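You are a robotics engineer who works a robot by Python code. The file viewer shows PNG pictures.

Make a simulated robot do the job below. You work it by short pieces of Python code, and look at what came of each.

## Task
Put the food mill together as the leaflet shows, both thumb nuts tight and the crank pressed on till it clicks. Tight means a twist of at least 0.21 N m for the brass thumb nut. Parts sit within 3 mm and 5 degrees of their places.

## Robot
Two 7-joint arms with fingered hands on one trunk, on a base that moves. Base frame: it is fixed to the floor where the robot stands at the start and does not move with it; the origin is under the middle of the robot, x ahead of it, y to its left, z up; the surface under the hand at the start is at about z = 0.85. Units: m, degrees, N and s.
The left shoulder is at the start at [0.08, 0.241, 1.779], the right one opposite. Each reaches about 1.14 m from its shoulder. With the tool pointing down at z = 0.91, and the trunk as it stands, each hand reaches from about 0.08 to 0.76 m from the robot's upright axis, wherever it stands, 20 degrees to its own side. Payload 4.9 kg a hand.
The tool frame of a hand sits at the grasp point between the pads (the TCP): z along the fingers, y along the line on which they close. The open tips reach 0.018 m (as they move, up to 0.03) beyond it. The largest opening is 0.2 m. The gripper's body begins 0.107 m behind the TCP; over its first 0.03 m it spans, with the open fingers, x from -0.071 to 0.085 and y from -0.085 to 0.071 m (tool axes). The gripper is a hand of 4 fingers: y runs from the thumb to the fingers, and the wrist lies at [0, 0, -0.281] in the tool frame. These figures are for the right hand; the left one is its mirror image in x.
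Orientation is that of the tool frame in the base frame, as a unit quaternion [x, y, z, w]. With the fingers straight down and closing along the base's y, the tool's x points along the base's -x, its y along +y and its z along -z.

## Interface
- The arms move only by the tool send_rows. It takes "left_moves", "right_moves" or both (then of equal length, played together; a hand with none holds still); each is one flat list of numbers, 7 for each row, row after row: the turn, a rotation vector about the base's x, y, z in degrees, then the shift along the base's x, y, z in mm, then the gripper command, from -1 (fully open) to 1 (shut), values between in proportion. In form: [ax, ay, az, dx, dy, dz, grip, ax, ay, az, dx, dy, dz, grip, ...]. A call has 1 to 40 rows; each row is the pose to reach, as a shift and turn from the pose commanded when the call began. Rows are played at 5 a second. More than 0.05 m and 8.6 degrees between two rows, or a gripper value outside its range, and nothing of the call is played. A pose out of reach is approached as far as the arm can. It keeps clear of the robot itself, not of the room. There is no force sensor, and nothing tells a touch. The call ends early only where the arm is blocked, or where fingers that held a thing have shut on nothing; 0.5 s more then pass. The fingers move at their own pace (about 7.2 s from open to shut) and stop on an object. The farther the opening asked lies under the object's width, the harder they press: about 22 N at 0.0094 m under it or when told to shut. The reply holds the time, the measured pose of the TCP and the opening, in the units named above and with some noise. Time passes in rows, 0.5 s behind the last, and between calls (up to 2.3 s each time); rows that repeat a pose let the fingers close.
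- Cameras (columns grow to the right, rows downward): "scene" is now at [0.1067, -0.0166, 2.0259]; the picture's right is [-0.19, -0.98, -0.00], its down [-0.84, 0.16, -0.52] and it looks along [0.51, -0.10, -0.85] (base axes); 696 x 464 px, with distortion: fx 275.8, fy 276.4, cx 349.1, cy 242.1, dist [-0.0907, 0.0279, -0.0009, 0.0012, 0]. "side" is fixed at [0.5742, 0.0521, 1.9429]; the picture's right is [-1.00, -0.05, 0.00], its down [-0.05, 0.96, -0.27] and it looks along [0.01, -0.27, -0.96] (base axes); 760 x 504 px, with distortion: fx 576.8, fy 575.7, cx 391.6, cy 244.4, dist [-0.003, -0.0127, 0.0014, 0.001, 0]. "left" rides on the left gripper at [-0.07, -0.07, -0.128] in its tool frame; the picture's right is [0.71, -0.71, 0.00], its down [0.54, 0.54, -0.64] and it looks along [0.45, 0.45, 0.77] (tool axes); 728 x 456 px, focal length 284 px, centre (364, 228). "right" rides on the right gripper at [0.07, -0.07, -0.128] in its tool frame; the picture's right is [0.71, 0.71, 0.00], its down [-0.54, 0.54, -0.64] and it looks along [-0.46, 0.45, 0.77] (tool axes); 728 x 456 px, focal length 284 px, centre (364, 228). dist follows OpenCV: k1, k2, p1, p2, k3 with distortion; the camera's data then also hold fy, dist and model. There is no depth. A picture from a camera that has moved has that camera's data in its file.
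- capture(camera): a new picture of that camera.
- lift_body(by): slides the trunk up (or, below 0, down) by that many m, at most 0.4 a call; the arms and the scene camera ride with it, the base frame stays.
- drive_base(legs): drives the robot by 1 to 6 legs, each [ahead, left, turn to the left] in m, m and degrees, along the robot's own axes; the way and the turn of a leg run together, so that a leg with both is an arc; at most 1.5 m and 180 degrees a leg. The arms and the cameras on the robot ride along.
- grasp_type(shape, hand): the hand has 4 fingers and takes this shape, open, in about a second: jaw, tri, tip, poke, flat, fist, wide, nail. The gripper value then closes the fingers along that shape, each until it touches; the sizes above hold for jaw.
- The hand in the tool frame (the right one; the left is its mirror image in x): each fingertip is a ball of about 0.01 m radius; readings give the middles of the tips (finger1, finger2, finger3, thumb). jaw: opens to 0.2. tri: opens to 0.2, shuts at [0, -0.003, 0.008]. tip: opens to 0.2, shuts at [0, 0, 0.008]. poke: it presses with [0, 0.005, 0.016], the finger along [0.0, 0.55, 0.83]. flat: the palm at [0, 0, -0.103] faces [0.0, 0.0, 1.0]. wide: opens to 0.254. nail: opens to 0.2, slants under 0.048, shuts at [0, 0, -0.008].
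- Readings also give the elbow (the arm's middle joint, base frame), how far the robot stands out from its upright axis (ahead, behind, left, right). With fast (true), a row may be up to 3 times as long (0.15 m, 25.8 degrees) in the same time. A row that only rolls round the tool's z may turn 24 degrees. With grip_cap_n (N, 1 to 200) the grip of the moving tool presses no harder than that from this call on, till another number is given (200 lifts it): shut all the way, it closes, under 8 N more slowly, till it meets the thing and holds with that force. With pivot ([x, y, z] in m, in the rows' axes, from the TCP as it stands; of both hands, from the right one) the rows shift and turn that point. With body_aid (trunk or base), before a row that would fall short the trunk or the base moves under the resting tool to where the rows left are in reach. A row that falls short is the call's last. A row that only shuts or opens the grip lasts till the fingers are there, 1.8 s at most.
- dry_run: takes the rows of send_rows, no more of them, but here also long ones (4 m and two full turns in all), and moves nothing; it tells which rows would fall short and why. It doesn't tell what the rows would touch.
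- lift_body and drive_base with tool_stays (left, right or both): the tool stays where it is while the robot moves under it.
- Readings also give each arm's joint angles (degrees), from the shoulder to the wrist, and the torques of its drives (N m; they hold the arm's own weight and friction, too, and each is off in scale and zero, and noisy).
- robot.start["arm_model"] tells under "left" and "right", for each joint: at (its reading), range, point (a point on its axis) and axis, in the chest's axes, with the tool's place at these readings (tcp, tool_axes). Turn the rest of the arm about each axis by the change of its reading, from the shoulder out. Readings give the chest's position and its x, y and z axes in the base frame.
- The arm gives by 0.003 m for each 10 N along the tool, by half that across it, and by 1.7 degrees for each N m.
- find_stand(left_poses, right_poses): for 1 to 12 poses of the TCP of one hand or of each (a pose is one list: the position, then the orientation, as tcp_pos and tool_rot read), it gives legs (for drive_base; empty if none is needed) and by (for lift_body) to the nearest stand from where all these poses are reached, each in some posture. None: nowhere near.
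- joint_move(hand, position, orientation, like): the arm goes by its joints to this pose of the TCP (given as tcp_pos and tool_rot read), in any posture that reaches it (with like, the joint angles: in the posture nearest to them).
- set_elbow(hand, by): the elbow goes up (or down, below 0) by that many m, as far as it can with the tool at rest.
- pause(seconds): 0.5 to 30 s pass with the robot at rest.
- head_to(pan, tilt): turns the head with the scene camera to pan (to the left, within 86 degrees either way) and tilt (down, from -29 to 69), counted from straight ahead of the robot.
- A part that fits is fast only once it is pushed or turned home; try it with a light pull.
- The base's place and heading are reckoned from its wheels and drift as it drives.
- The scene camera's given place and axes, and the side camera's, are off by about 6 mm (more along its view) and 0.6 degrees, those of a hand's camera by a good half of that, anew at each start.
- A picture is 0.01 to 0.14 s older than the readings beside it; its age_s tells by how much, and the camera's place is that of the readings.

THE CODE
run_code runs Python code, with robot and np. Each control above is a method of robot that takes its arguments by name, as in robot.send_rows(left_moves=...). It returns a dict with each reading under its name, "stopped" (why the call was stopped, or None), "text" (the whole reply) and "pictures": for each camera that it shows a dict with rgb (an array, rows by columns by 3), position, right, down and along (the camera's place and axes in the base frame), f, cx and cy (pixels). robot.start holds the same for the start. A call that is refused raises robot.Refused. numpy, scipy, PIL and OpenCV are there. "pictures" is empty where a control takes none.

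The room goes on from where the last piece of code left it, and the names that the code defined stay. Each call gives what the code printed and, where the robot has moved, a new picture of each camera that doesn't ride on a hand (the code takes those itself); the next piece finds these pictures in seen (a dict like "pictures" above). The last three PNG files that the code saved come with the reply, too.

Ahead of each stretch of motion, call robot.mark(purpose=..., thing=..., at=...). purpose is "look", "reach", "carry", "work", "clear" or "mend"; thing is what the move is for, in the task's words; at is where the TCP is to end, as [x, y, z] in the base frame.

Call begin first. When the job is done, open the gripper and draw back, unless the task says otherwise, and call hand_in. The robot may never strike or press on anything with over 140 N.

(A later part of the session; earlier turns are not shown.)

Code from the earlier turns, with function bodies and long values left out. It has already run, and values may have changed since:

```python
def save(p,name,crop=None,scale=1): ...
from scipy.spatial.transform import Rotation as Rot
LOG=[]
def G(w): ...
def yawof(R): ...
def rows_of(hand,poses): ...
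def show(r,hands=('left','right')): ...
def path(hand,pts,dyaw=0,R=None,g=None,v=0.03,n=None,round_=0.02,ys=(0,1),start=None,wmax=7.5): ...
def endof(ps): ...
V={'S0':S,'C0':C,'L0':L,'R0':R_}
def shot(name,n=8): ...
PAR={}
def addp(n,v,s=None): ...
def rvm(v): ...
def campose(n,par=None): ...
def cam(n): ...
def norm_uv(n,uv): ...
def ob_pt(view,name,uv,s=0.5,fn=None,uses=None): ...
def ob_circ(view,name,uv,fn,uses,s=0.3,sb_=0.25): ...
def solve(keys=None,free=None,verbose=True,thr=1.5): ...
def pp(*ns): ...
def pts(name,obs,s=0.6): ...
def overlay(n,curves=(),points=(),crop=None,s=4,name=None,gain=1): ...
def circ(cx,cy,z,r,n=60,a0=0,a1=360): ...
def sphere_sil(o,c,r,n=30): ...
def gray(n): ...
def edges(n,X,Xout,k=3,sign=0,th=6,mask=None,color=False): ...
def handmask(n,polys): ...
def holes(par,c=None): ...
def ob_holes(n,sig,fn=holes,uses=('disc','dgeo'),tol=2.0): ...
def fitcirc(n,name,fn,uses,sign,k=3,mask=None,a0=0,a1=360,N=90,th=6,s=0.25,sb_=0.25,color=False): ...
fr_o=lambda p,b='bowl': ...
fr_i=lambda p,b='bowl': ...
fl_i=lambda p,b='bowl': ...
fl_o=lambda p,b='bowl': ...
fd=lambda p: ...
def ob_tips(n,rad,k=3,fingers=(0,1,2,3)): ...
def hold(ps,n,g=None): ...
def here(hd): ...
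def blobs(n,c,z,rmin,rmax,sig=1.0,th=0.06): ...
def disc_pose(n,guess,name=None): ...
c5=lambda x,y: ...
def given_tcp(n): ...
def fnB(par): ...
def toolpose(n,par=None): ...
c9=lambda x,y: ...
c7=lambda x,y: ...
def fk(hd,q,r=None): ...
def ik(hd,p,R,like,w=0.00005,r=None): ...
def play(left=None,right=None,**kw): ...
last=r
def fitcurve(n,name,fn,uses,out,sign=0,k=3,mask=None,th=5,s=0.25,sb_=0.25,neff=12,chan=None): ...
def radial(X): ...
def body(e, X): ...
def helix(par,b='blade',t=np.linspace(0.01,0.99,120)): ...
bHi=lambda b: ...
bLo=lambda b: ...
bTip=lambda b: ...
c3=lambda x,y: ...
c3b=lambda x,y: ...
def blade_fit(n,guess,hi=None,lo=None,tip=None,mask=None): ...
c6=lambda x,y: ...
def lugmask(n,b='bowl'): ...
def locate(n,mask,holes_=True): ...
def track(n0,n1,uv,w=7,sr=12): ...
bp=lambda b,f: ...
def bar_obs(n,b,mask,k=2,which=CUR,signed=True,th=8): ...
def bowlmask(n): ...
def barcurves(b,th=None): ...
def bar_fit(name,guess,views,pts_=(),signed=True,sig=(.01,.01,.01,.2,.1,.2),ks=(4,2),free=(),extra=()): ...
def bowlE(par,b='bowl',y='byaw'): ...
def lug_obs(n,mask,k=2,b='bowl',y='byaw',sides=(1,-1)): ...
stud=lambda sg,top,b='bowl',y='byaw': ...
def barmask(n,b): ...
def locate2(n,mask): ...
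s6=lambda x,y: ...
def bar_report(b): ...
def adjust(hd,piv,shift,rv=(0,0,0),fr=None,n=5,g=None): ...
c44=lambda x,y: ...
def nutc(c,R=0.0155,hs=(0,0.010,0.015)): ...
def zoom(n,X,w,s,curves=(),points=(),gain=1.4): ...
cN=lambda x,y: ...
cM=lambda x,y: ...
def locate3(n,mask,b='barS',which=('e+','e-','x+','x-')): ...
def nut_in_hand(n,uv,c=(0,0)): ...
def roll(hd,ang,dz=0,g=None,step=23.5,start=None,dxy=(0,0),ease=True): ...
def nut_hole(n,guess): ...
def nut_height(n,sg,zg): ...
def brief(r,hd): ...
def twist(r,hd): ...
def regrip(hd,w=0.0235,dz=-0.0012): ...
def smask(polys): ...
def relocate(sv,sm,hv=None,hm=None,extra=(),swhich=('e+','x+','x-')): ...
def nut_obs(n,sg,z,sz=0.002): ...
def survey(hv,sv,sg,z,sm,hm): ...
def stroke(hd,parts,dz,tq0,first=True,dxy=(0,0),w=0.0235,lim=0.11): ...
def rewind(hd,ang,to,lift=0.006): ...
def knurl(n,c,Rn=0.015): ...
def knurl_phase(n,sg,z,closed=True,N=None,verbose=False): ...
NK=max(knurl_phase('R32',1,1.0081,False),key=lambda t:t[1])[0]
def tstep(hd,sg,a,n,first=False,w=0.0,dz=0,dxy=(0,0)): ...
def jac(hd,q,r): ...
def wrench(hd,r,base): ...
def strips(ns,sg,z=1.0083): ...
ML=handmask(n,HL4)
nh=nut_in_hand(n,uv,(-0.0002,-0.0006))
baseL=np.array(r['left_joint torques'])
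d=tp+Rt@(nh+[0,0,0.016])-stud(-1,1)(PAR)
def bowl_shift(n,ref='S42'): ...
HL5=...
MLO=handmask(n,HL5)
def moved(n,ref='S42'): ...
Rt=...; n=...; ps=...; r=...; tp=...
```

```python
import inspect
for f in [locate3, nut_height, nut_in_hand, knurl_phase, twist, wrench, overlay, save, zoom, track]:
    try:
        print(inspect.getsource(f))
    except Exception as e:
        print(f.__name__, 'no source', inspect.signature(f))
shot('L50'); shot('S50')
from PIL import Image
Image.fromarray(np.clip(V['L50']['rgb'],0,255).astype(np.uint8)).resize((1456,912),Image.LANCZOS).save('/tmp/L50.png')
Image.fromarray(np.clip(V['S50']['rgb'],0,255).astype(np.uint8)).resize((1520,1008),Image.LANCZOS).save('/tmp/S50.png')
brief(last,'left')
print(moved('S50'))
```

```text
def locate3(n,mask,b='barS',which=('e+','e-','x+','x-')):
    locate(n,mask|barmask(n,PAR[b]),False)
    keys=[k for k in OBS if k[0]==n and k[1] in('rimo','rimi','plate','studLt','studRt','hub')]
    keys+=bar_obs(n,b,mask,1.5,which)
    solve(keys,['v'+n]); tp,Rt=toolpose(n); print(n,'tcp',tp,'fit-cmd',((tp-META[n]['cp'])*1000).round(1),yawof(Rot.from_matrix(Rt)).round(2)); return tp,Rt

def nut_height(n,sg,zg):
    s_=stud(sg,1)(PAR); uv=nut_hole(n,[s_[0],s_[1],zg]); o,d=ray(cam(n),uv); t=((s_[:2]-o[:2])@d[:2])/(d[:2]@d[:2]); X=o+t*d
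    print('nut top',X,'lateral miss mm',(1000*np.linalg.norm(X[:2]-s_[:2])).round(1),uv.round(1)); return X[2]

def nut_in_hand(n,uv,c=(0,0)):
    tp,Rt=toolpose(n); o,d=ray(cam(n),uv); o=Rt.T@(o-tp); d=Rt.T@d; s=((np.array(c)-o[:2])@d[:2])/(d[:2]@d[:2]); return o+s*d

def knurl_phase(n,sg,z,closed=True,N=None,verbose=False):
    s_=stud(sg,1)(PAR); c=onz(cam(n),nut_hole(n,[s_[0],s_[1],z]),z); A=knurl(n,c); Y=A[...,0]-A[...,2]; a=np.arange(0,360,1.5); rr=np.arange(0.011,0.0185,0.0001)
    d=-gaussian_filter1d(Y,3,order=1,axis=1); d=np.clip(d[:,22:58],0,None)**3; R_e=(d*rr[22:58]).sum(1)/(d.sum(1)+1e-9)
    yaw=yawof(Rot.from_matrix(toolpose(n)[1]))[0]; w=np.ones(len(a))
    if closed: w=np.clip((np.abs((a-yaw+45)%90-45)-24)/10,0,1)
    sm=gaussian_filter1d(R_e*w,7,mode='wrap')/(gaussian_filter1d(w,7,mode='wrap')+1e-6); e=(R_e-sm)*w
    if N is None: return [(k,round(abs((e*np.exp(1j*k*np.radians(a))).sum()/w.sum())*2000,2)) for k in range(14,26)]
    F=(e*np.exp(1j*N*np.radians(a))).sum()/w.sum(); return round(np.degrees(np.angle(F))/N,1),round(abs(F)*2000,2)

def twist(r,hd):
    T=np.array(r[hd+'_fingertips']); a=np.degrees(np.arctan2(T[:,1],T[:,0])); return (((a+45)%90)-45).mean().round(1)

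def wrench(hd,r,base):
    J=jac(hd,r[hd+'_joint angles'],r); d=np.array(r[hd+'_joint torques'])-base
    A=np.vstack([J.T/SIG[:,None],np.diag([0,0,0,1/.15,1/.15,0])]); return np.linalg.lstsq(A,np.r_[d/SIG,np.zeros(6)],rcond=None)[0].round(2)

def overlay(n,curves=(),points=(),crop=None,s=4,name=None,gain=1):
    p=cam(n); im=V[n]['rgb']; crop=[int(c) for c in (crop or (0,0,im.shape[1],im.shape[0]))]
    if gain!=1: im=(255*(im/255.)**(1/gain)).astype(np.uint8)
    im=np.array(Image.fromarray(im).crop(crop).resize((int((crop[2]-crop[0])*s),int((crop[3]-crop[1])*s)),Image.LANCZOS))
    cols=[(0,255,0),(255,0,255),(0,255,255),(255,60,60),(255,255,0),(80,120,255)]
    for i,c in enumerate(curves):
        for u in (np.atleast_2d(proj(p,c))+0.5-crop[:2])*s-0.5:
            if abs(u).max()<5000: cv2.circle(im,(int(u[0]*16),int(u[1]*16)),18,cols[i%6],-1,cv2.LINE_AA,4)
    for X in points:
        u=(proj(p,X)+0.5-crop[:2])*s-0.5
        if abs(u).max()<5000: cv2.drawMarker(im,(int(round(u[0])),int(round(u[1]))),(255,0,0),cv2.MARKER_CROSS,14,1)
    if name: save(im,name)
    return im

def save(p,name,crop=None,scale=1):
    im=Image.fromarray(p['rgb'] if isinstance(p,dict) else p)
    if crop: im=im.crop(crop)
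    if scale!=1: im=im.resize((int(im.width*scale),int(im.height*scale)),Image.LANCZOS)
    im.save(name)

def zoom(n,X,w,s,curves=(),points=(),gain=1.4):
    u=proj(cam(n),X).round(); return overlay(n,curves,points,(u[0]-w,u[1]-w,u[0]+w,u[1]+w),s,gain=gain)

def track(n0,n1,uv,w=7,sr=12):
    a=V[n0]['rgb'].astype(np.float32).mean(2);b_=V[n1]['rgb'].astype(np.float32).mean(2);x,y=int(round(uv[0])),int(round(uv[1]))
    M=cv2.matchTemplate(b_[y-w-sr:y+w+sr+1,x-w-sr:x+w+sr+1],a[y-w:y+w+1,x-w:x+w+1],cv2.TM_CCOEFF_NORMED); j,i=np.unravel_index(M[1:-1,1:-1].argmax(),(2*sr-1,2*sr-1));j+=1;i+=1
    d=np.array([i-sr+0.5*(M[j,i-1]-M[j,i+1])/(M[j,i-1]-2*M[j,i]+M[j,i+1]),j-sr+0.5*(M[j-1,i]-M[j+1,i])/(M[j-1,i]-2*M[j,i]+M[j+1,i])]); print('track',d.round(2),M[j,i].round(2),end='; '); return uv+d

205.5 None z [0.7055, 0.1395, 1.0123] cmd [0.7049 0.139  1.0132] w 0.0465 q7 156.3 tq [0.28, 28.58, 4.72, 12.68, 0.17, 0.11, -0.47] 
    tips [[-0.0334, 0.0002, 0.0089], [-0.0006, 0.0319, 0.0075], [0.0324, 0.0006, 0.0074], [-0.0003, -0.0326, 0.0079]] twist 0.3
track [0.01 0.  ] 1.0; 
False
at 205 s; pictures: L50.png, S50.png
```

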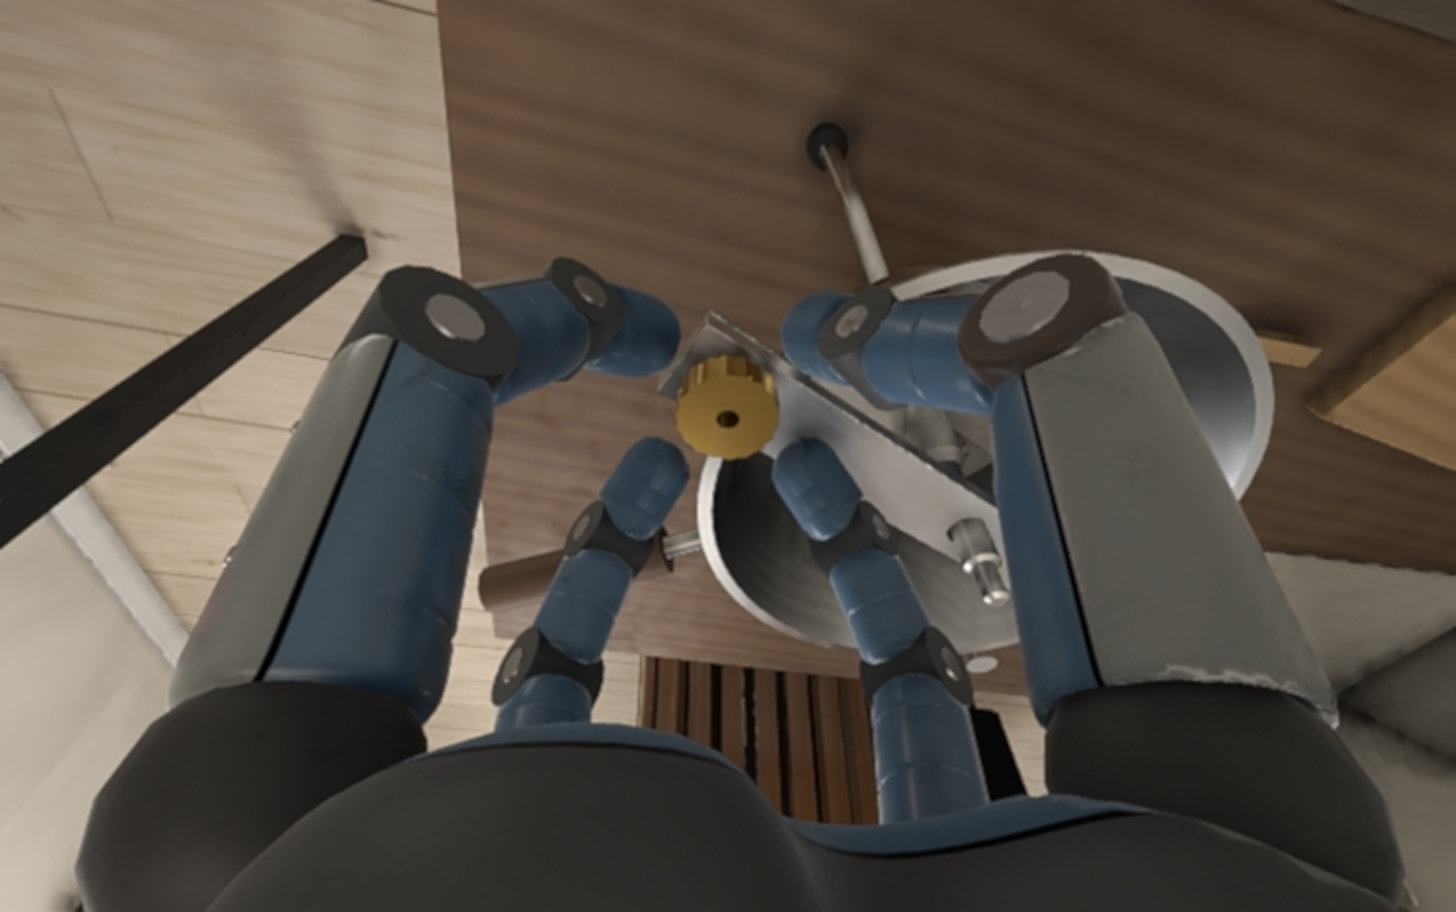

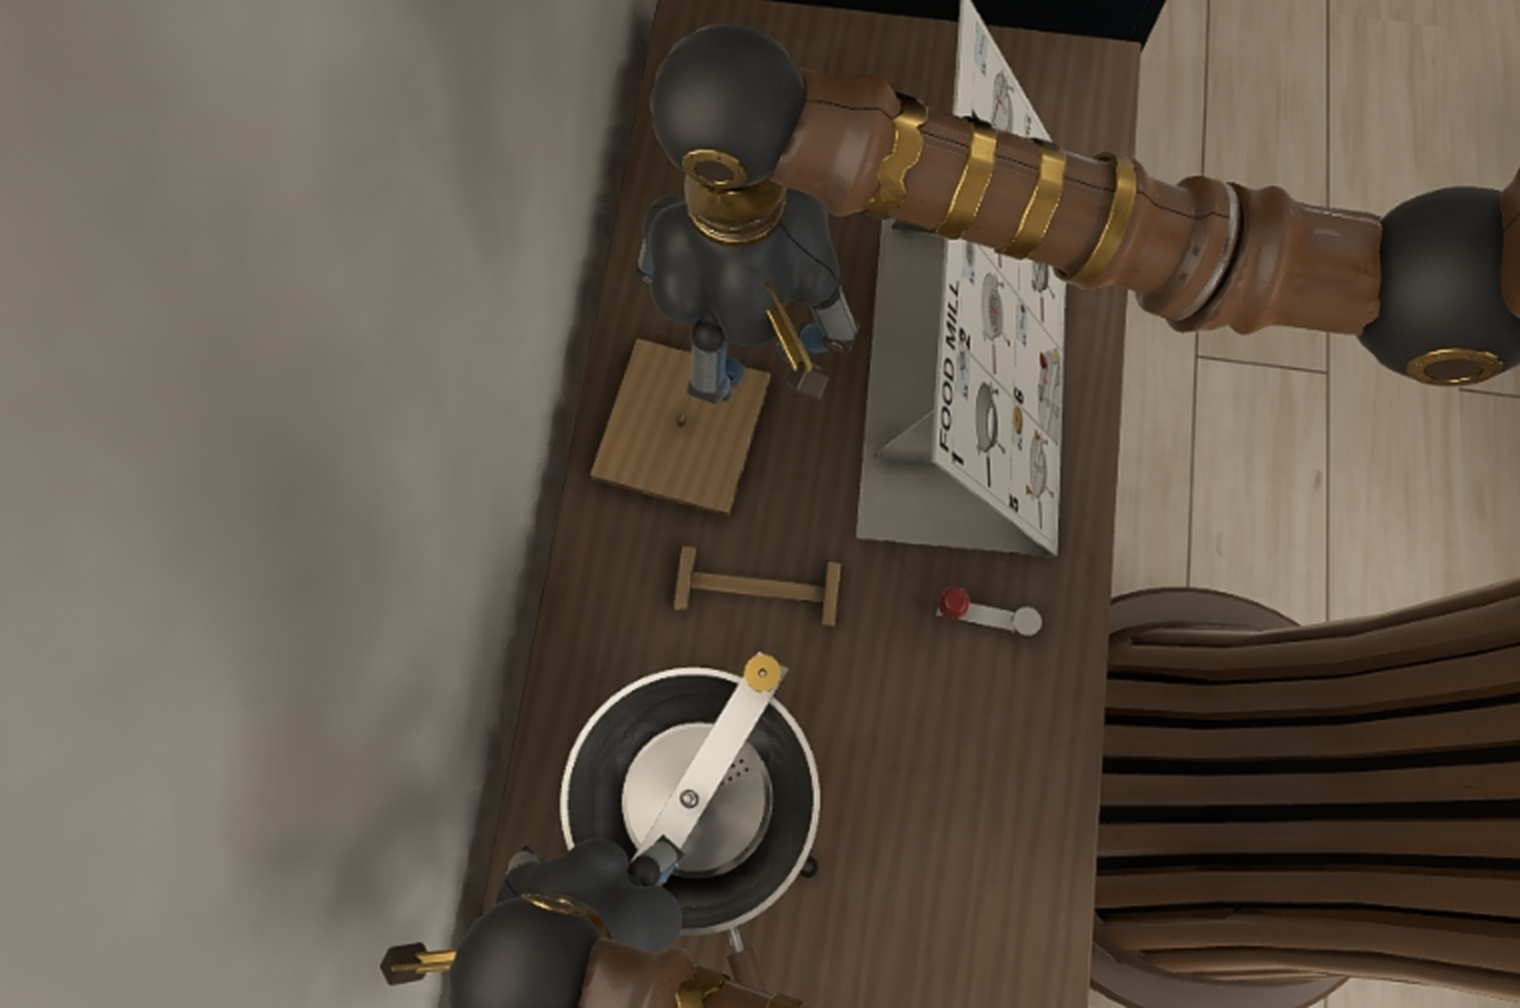

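```python
print(type(LOG[-1]), len(LOG))
for e in LOG[-14:]:
    r=e if isinstance(e,dict) else [x for x in e if isinstance(x,dict) and 'clock' in x][0]
    if 'clock' not in r: print(r.keys()); break
    print(r['clock'],r['left_tcp_pos'],r['left_width'],np.round(yawof(Rot.from_quat(r['left_tool_rot'])),1),r['left_joint angles'][6],r['left_joint torques'])
locate3('L50',MLO,which=())
print(stud(-1,1)(PAR))
nut_height('L50',-1,1.009)
```

```text
<class 'dict'> 68
158.9 [0.3892, -0.0573, 0.9247] 0.0506 [10.   0.1  0.1] 143.0 [-0.97, 11.17, 2.29, 11.3, 0.24, 0.05, -0.47]
161.4 [0.389, -0.061, 0.8688] 0.0331 [10.   0.1  0.1] 146.3 [-0.66, 13.32, 3.07, 10.37, 0.14, 0.13, -0.44]
162.6 [0.3879, -0.0611, 0.9037] 0.0331 [10.   0.1  0.1] 144.6 [-1.69, 13.0, 2.99, 10.77, 0.39, 0.06, -0.35]
166.1 [0.704, 0.1404, 1.0583] 0.0331 [52.   0.1  0.2] 156.8 [0.1, 27.88, 3.6, 11.69, 0.2, -0.08, -0.39]
167.5 [0.7035, 0.1416, 1.0253] 0.0331 [52.   0.2 -0.2] 156.2 [-1.07, 29.13, 4.97, 11.25, 0.09, 0.12, -0.31]
168.9 [0.7054, 0.1408, 1.0146] 0.0328 [52.   0.1 -0.2] 156.3 [-1.32, 26.69, 4.16, 9.43, 0.89, 0.23, -0.44]
172.4 [0.7047, 0.1408, 1.0142] 0.0328 [89.8 -0.2  0.2] -144.5 [-1.73, 27.88, 9.75, 4.94, 0.4, 0.47, -0.5]
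177.4 [0.705, 0.1399, 1.0139] 0.0467 [52.2  0.4 -0.3] 156.4 [-0.34, 27.31, 3.07, 11.35, 0.08, -0.14, -0.46]
181.7 [0.7052, 0.1408, 1.0126] 0.0308 [93.7  0.1 -0.1] -141.3 [-1.08, 26.9, 10.3, 7.99, 1.07, -0.26, -0.4]
186.7 [0.7032, 0.1397, 1.0157] 0.047 [52.1  0.3  0.1] 156.5 [-0.58, 28.37, 4.46, 10.99, 0.29, 0.13, -0.4]
191.1 [0.7039, 0.1398, 1.0144] 0.0301 [93.6 -0.2 -0.1] -140.9 [-1.41, 27.09, 9.86, 5.68, 0.16, 0.17, -0.37]
196.0 [0.7044, 0.1394, 1.0149] 0.0463 [52.2  0.2 -0.1] 156.1 [-0.95, 27.52, 4.68, 10.74, 0.42, -0.07, -0.46]
200.6 [0.7053, 0.1392, 1.0126] 0.029 [94.  0. -0.] -141.3 [-2.09, 25.88, 9.6, 6.26, 0.64, -0.34, -0.37]
205.5 [0.7055, 0.1395, 1.0123] 0.0465 [52.2 -0.1 -0.1] 156.3 [0.28, 28.58, 4.72, 12.68, 0.17, 0.11, -0.47]
rms 0.27 it 1
L50 fit-cmd [ 1.   0.1 -0.4] read-cmd [ 0.6  0.5 -0.9] cam-cmd [0.1 0.3 0.9]
rms 0.27 it 0
L50 tcp [0.7059 0.1391 1.0128] fit-cmd [ 1.   0.1 -0.4] [52.23 -0.01 -0.17]
[0.7054 0.1399 1.003 ]
nut top [0.7054 0.14   1.009 ] lateral miss mm 0.1 [363.6 209.1]
at 205 s; pictures: none, as the robot has not moved
```

```python
robot.mark(purpose='work',thing='thumb nut',at=[0.7047,0.1393,1.0125])
ps=regrip('left',0.0)
ps+=roll('left',170,dz=-0.0005,dxy=(0,0.0003),start=endof(ps))
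r=play(left=ps,quiet=True); brief(r,'left')
shot('L51',6); shot('S51',3)
print(moved('S51'))
try:
    locate3('L51',ML,which=()); nut_height('L51',-1,1.0085)
except Exception as e: print(e)
save(V['L51'],'/tmp/L51.png',scale=2)
```

```text
209.3 None z [0.7033, 0.1425, 1.0119] cmd [0.7049 0.1393 1.0127] w 0.0216 q7 -4.3 tq [-1.45, 28.61, 7.36, 8.79, 0.43, 0.27, -0.53] 
    tips [[-0.02, -0.0001, 0.0085], [-0.0007, 0.0215, 0.0064], [0.0197, 0.0002, 0.007], [0.0005, -0.0191, 0.0083]] twist 1.1
track [-0.02  0.02] 1.0; 
False
rms 0.36 it 1
L51 fit-cmd [-1.6  0.9 -0.1] read-cmd [-1.6  3.2 -0.8] cam-cmd [-1.1  0.8  0.3]
rms 0.36 it 0
L51 tcp [0.7033 0.1402 1.0126] fit-cmd [-1.6  0.9 -0.1] [-117.93   -0.04   -0.24]
nut top [0.7054 0.1402 1.0082] lateral miss mm 0.3 [364.2 210.6]
at 209 s; pictures: scene, side, L51.png
```

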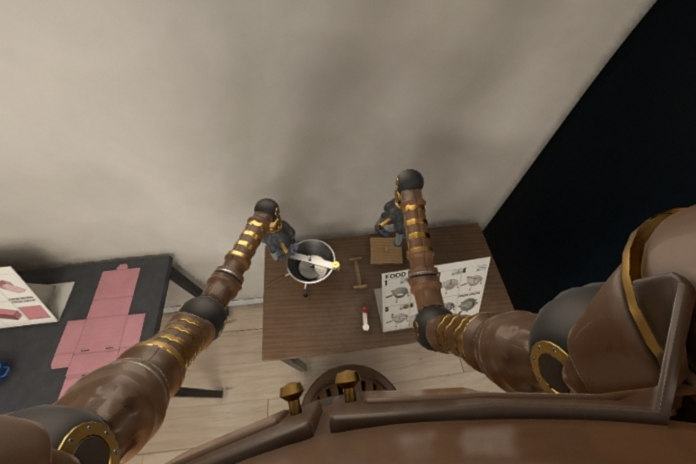

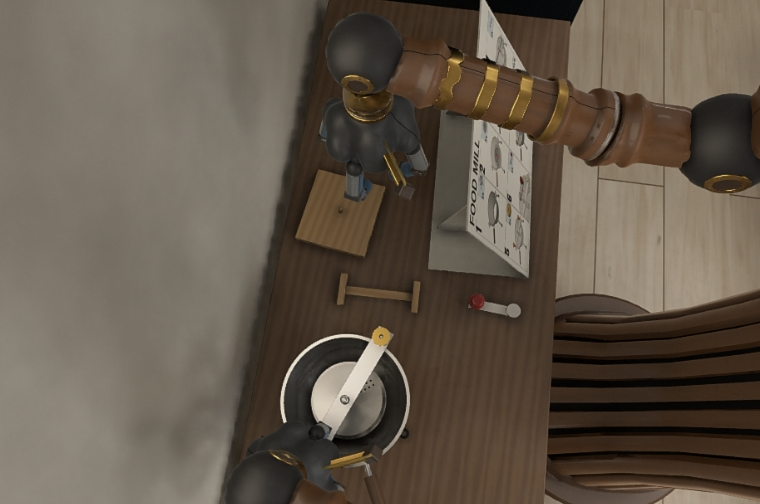

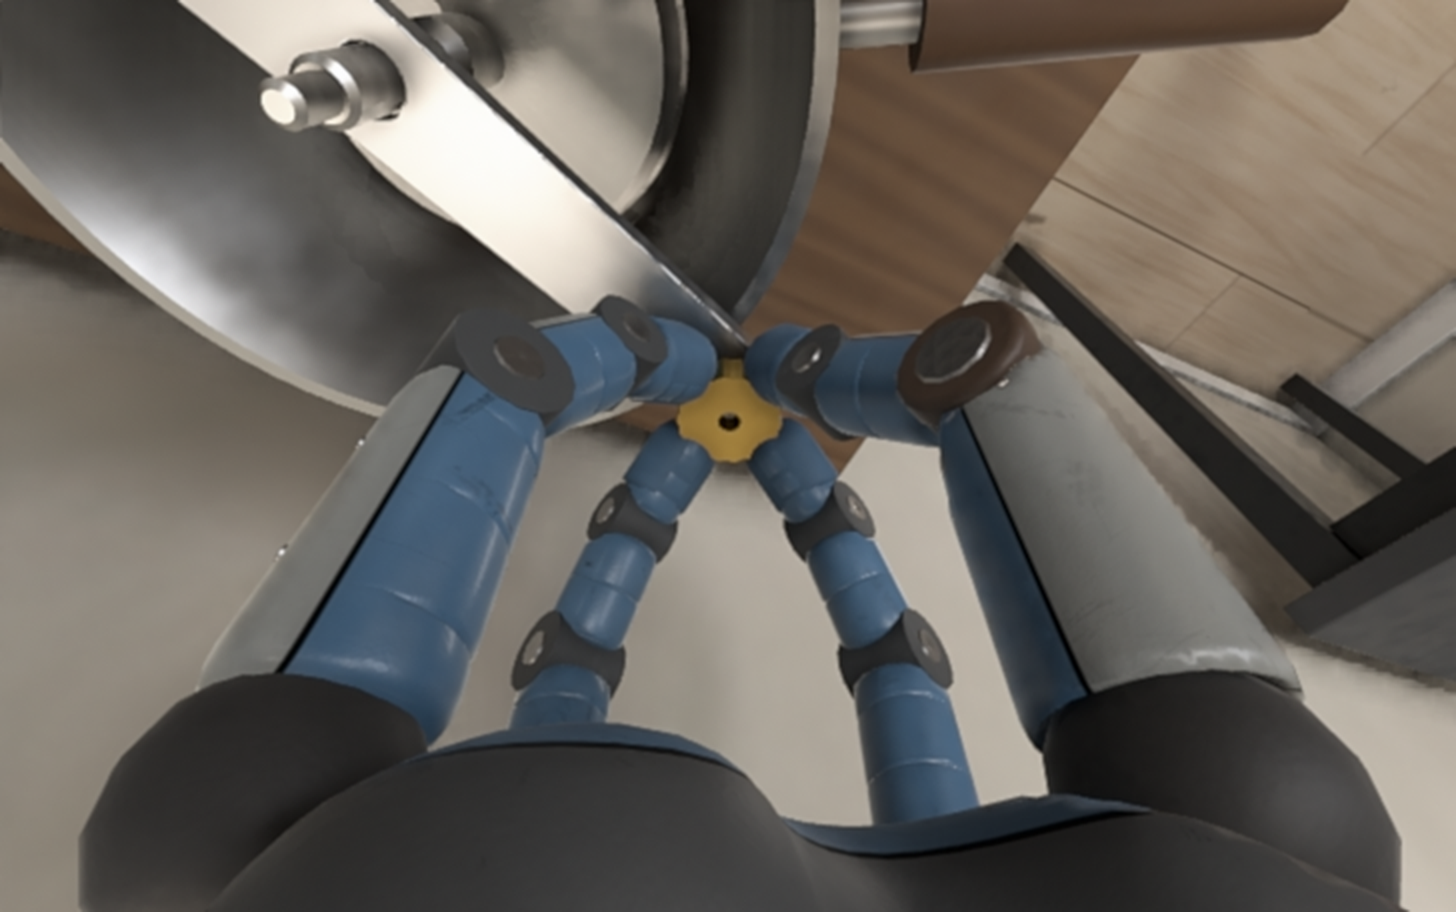

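```python
r=robot.capture(camera='left'); print([k for k in r]); print(r['text'][:600])
print(knurl_phase('L51',-1,1.0083,True,NK), NK)
print(knurl_phase('L50',-1,1.009,False,NK))
```

```text
['stopped', 'text', 'taken', 'pictures']
taken
(np.float64(3.3), np.float64(0.2)) 18
(np.float64(4.8), np.float64(0.11))
at 209 s; pictures: none, as the robot has not moved
```

```python
r=tstep('left',-1,30,'L52',dxy=(0.0013,-0.0003)); print(moved('S52'))
locate3('L52',ML,which=()); nut_height('L52',-1,1.0085)
save(V['L52'],'/tmp/L52.png',crop=(264,130,464,280),scale=6)
```

```text
210.8 None z [0.7046, 0.1423, 1.0128] cmd [0.7062 0.139  1.0127] w 0.0214 q7 -32.6 tq [-1.39, 29.4, 8.69, 11.85, -0.02, 0.99, -0.36] 
    tips [[-0.02, -0.0001, 0.0085], [-0.0007, 0.0215, 0.0064], [0.0197, 0.0002, 0.007], [0.0005, -0.0191, 0.0083]] twist 1.1
    lag 0.03 knurl (np.float64(-5.3), np.float64(0.21)) track [-0.02  0.01] 1.0; 
False
rms 0.4 it 1
L52 fit-cmd [-2.1  1.9  0. ] read-cmd [-1.6  3.3  0.1] cam-cmd [-1.   1.5 -0.1]
rms 0.4 it 0
L52 tcp [0.7041 0.1409 1.0127] fit-cmd [-2.1  1.9  0. ] [-147.99    0.5    -0.07]
nut top [0.7055 0.1402 1.0083] lateral miss mm 0.3 [364.5 210.1]
at 211 s; pictures: scene, side, L52.png
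```

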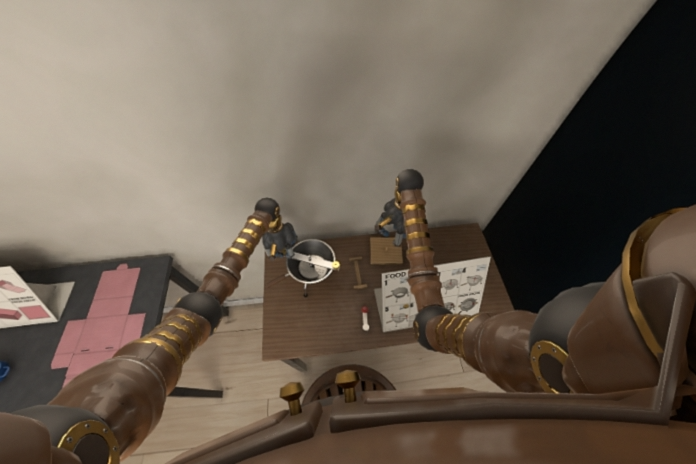

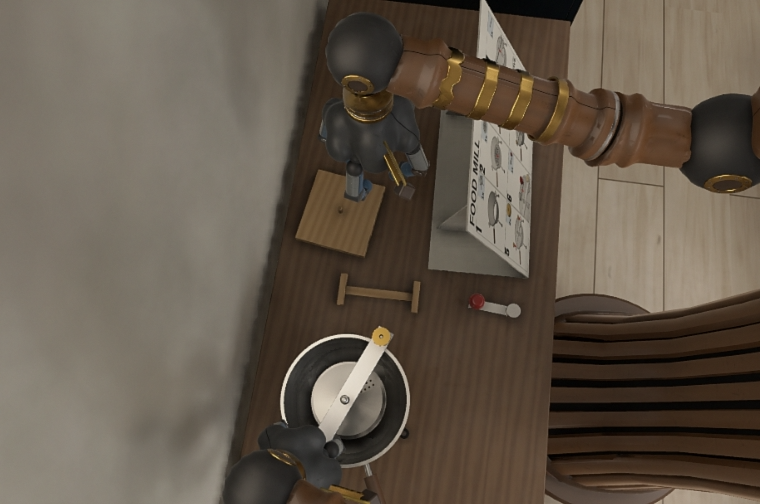

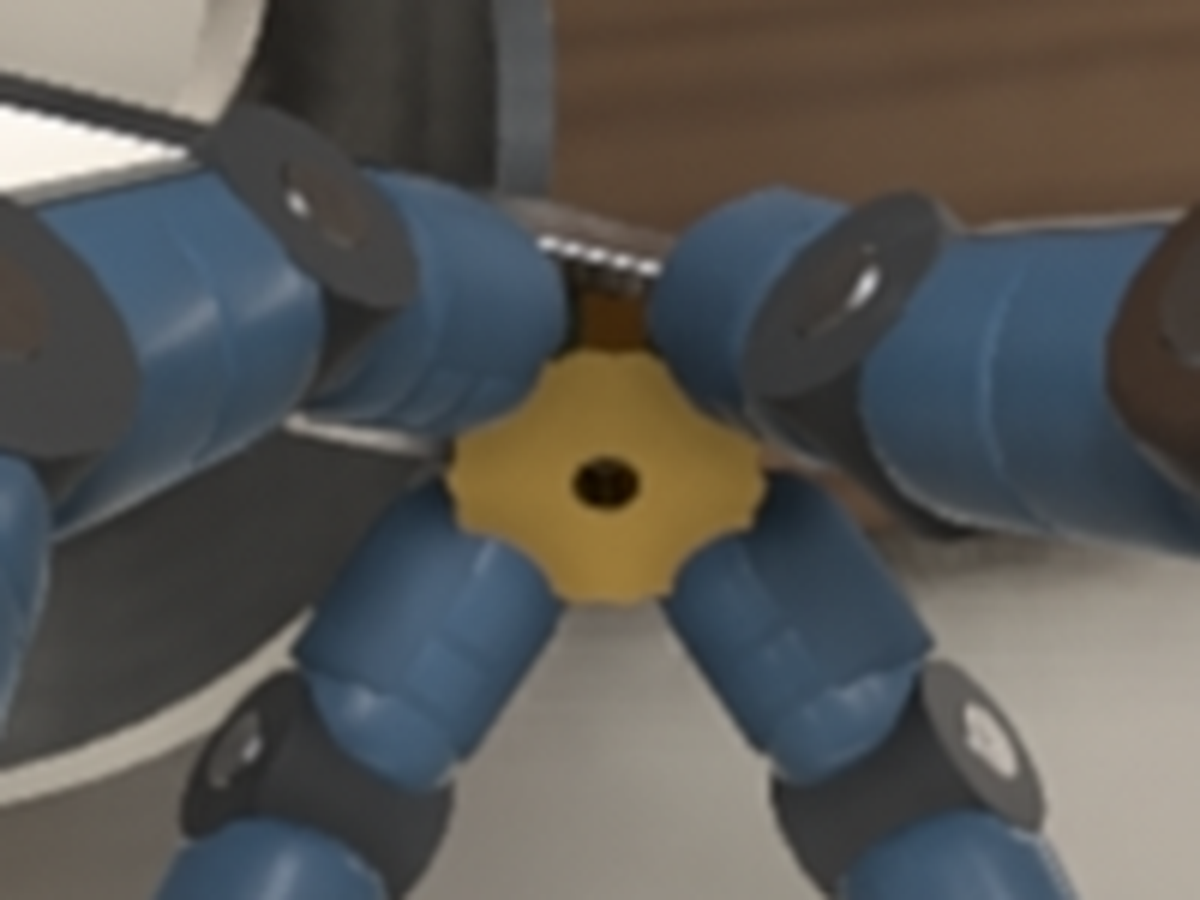

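```python
r=tstep('left',-1,30,'L53',dxy=(-0.0009,0.0007)); print(moved('S53'))
locate3('L53',ML,which=()); nut_height('L53',-1,1.0085)
save(V['L53'],'/tmp/L53.png',crop=(264,130,464,280),scale=6)
```

```text
212.8 None z [0.705, 0.142, 1.0133] cmd [0.7053 0.1397 1.0127] w 0.0212 q7 -59.7 tq [-0.99, 30.23, 8.77, 10.83, -0.05, -0.26, -0.54] 
    tips [[-0.019, -0.0003, 0.0084], [0.0009, 0.0204, 0.0073], [0.0208, -0.0008, 0.0068], [0.0005, -0.0191, 0.0083]] twist -0.6
    lag 0.32 knurl (np.float64(-9.1), np.float64(0.17)) track [0.54 0.09] 0.97; 
False
rms 0.35 it 1
L53 fit-cmd [-0.8  1.8  0.1] read-cmd [-0.3  2.3  0.6] cam-cmd [ 1.1  1.7 -0.3]
rms 0.35 it 0
L53 tcp [0.7045 0.1415 1.0128] fit-cmd [-0.8  1.8  0.1] [-177.72    0.12   -0.2 ]
nut top [0.7057 0.1401 1.0092] lateral miss mm 0.4 [364.9 211.3]
at 213 s; pictures: scene, side, L53.png
```

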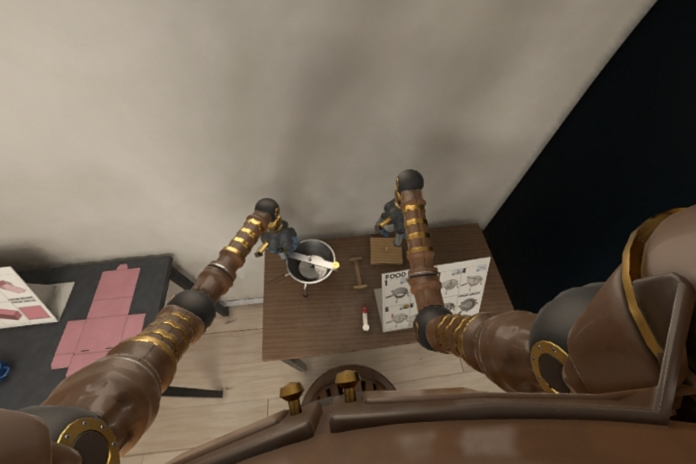

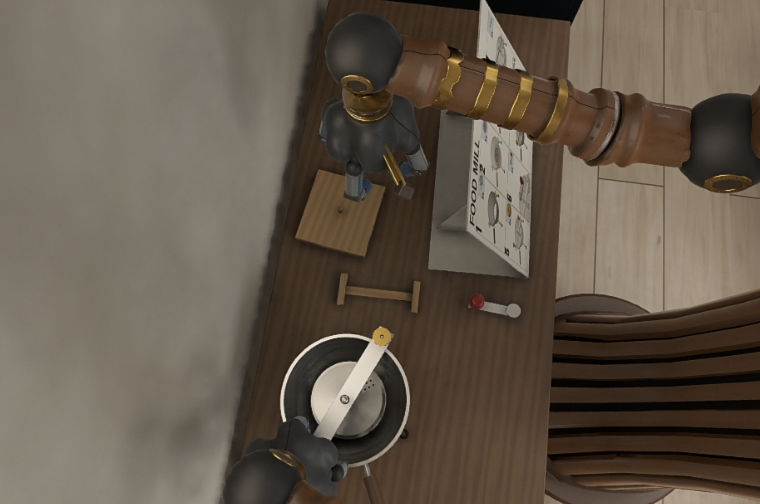

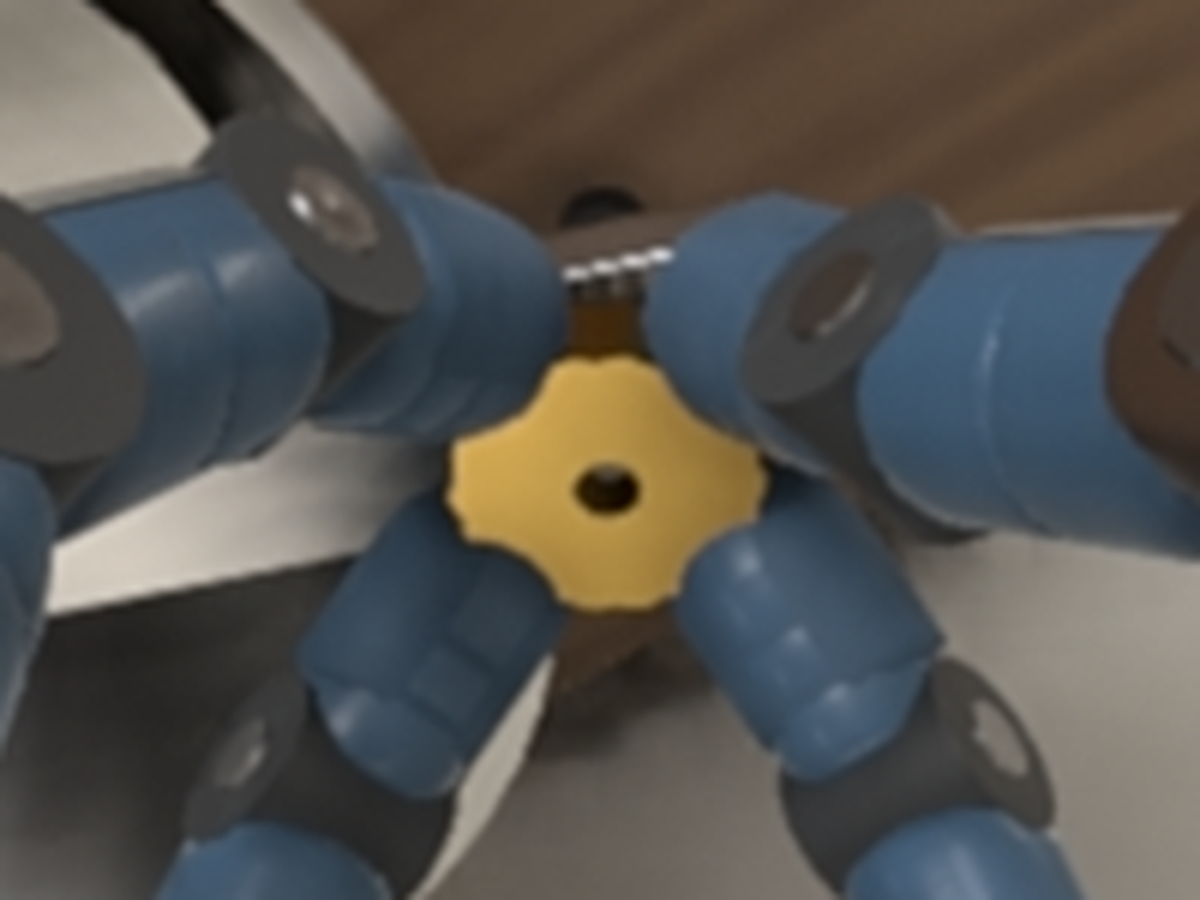

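```python
r=tstep('left',-1,8,'L54'); print(moved('S54'))
locate3('L54',ML,which=()); nut_height('L54',-1,1.0085)
save(V['L54'],'/tmp/L54.png',crop=(264,130,464,280),scale=6)
```

```text
213.6 None z [0.7055, 0.1422, 1.0123] cmd [0.7053 0.1397 1.0127] w 0.0212 q7 -67.2 tq [0.07, 32.32, 11.0, 10.98, -0.29, -0.12, -0.74] 
    tips [[-0.019, -0.0003, 0.0084], [0.0009, 0.0204, 0.0073], [0.0199, -0.0006, 0.0065], [0.0005, -0.0191, 0.0083]] twist -0.5
    lag 0.37 knurl (np.float64(3.8), np.float64(0.15)) track [0.71 0.21] 0.98; 
False
rms 0.24 it 1
L54 fit-cmd [-0.   1.6 -0.1] read-cmd [ 0.2  2.5 -0.4] cam-cmd [ 0.1 -0.   0.2]
rms 0.24 it 0
L54 tcp [0.7053 0.1413 1.0126] fit-cmd [-0.   1.6 -0.1] [174.35   0.36  -0.14]
nut top [0.7058 0.1401 1.0098] lateral miss mm 0.4 [364.6 211.3]
at 214 s; pictures: scene, side, L54.png
```

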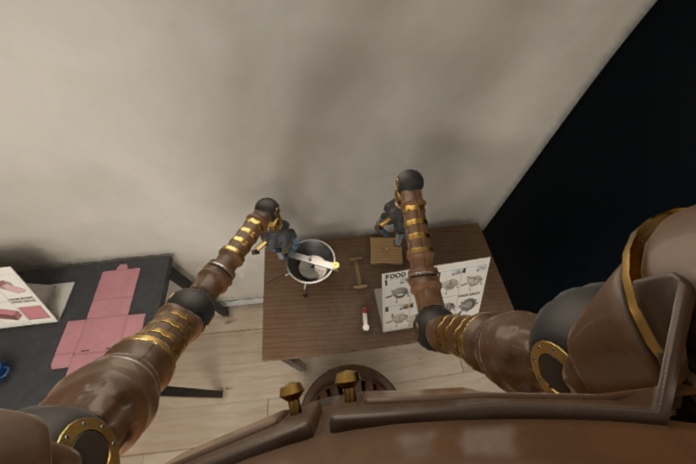

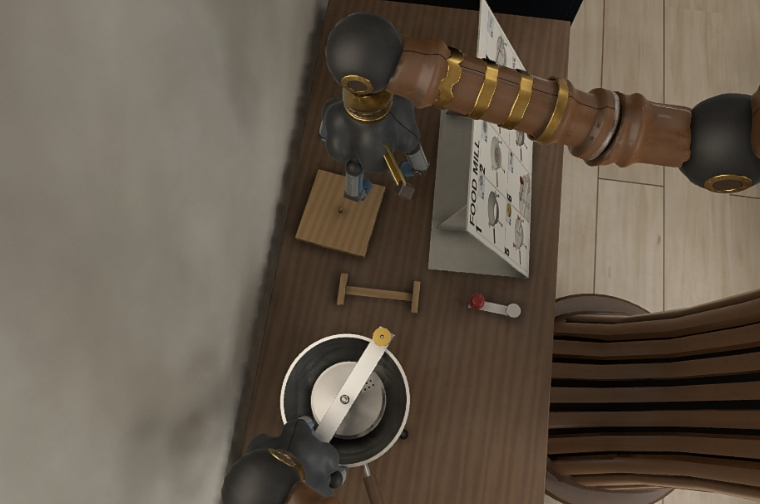

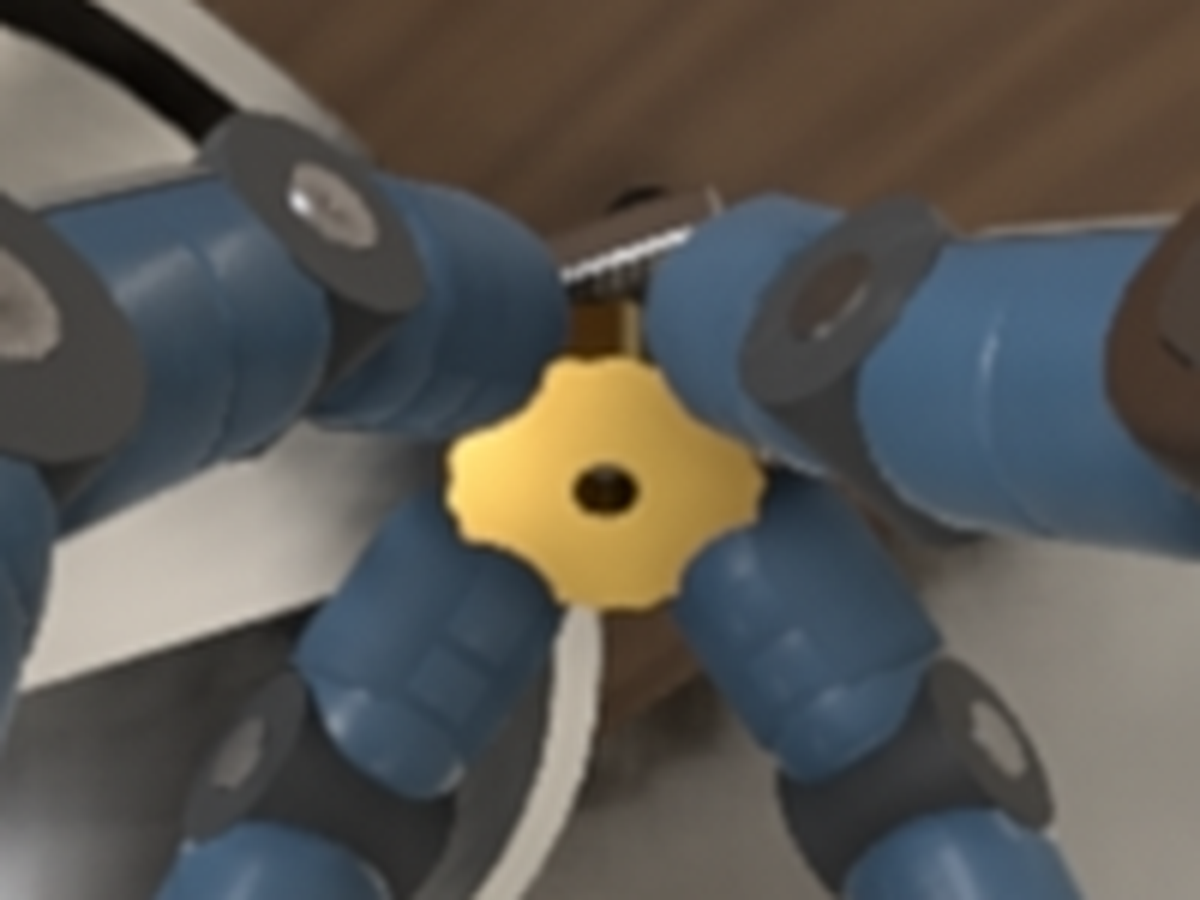

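```python
r=tstep('left',-1,8,'L55',dz=-0.0004); print(moved('S55'))
locate3('L55',ML,which=()); nut_height('L55',-1,1.0085)
save(V['L55'],'/tmp/L55.png',crop=(264,130,464,280),scale=6)
```

```text
214.5 None z [0.7056, 0.1426, 1.0125] cmd [0.7053 0.1397 1.0123] w 0.0213 q7 -74.6 tq [0.7, 29.33, 9.53, 8.65, -0.07, -0.86, -0.62] 
    tips [[-0.019, -0.0015, 0.0077], [0.0004, 0.0219, 0.0068], [0.0204, -0.0009, 0.0068], [0.0005, -0.0191, 0.0083]] twist 0.6
    lag 0.4 knurl (np.float64(-8.0), np.float64(0.19)) track [0.79 0.35] 0.97; 
False
rms 0.29 it 1
L55 fit-cmd [0.3 1.8 0.2] read-cmd [0.3 2.9 0.2] cam-cmd [0.6 0.1 0.1]
rms 0.29 it 0
L55 tcp [0.7056 0.1415 1.0125] fit-cmd [0.3 1.8 0.2] [166.39   0.33  -0.19]
nut top [0.7058 0.1401 1.0096] lateral miss mm 0.4 [364.2 211.4]
at 214 s; pictures: scene, side, L55.png
```

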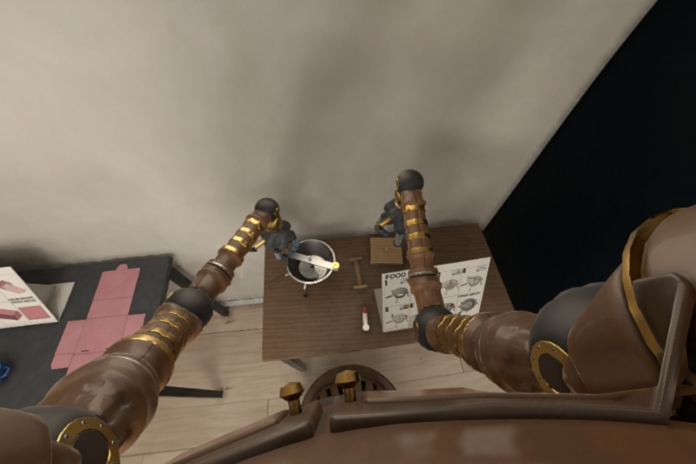

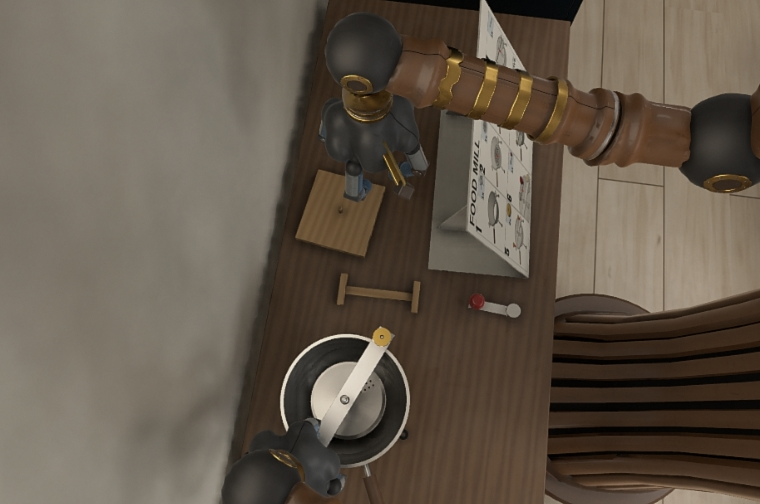

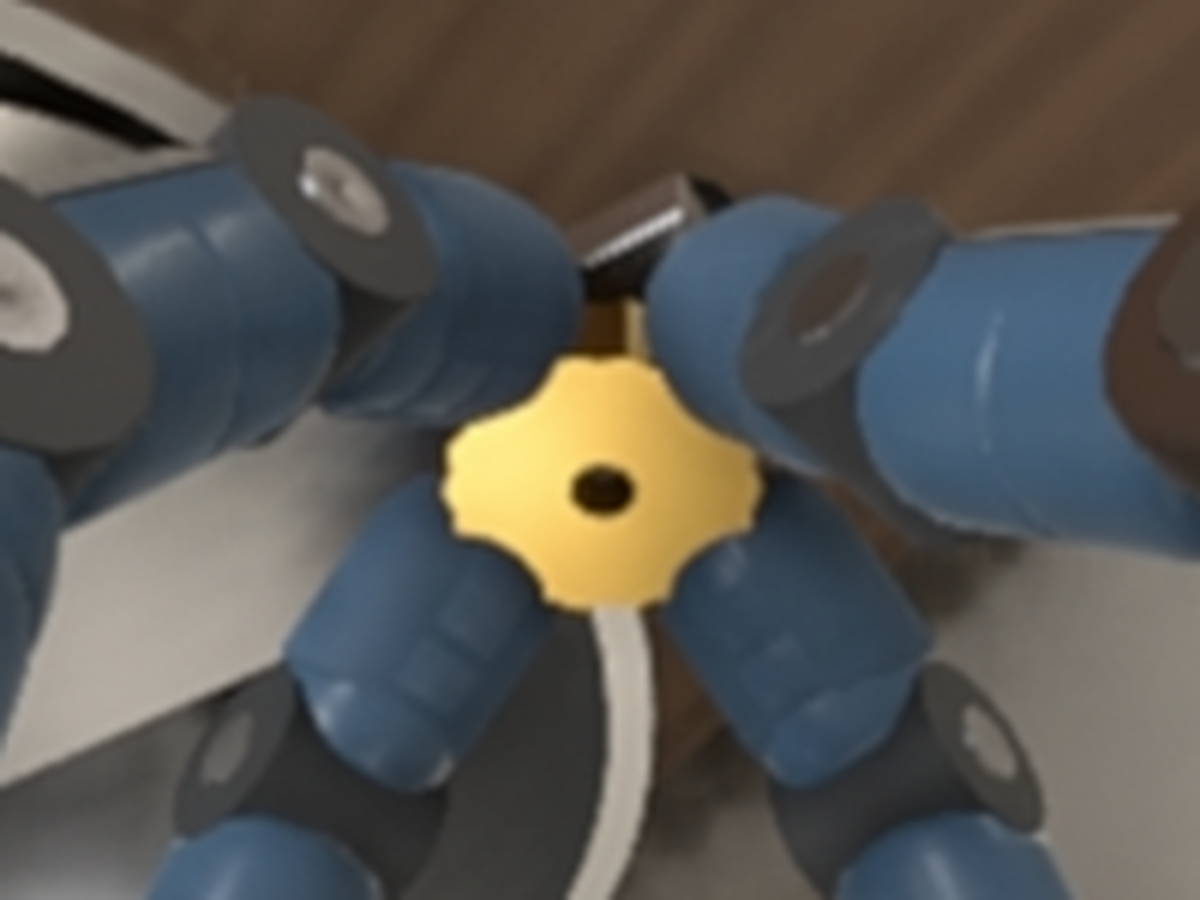

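```python
for e in LOG:
    if 130<e['clock']<156: print(e['clock'],e['right_width'],np.round(yawof(Rot.from_quat(e['right_tool_rot'])),1),e['right_joint torques'])
r=tstep('left',-1,12,'L56',dxy=(0.0011,0.0004)); print(moved('S56'))
locate3('L56',ML,which=()); nut_height('L56',-1,1.0085)
save(V['L56'],'/tmp/L56.png',crop=(264,130,464,280),scale=6)
```

```text
132.3 0.0455 [88.4  0.2  0. ] [-0.09, 21.8, 2.04, 13.6, -0.12, 0.08, -0.01]
133.4 0.0458 [87.9  0.2  0. ] [0.23, 21.11, 1.6, 12.78, 0.05, 0.07, -0.06]
136.1 0.0291 [-22.1   0.    0.4] [1.2, 21.7, 0.94, 13.45, -0.19, -0.08, -0.02]
137.8 0.0285 [-125.4    0.1    0.4] [-0.02, 19.41, -0.7, 12.36, 0.54, -0.38, -0.02]
139.5 0.0283 [132.5   0.1   0.3] [-0.09, 21.62, -1.02, 13.08, 0.62, -0.01, 0.1]
143.0 0.0451 [-67.8  -0.1  -0.1] [0.16, 21.53, 0.84, 13.56, 0.01, -0.05, 0.0]
145.1 0.0256 [-75.   0.  -0.] [-1.18, 23.67, -0.39, 14.8, 0.54, 0.85, 0.07]
145.8 0.0247 [-81.7   0.1   0.1] [-1.61, 25.06, -0.47, 14.62, 0.86, 1.26, 0.14]
146.7 0.0247 [-88.7  -0.   -0.2] [-1.57, 24.61, -0.78, 14.98, 0.72, 1.25, 0.1]
147.4 0.0243 [-100.1    0.4    0.1] [-0.25, 24.61, 0.05, 14.77, 0.31, 0.7, 0.26]
148.2 0.0244 [-108.     0.3    0.1] [2.01, 23.5, 1.39, 13.96, -0.36, 0.52, 0.42]
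153.2 0.0505 [-108.7    0.3    0.2] [-0.08, 20.57, -0.38, 13.28, -0.02, 0.01, 0.0]
215.5 None z [0.7064, 0.1422, 1.0115] cmd [0.7064 0.1401 1.0123] w 0.0216 q7 -85.7 tq [0.01, 30.4, 10.57, 10.89, -0.19, -0.46, -0.67] 
    tips [[-0.0186, -0.0009, 0.008], [0.0016, 0.0212, 0.0074], [0.0204, -0.0011, 0.0073], [0.0005, -0.0191, 0.0083]] twist -0.8
    lag 0.52 knurl (np.float64(3.2), np.float64(0.17)) track [0.31 0.68] 0.97; 
False
rms 0.23 it 1
L56 fit-cmd [-0.5  1.7  0.1] read-cmd [ 0.   2.1 -0.8] cam-cmd [-0.3  1.1  0. ]
rms 0.23 it 0
L56 tcp [0.7059 0.1418 1.0124] fit-cmd [-0.5  1.7  0.1] [154.5    0.26  -0.02]
nut top [0.7059 0.14   1.0092] lateral miss mm 0.4 [364.1 211.5]
at 216 s; pictures: scene, side, L56.png
```

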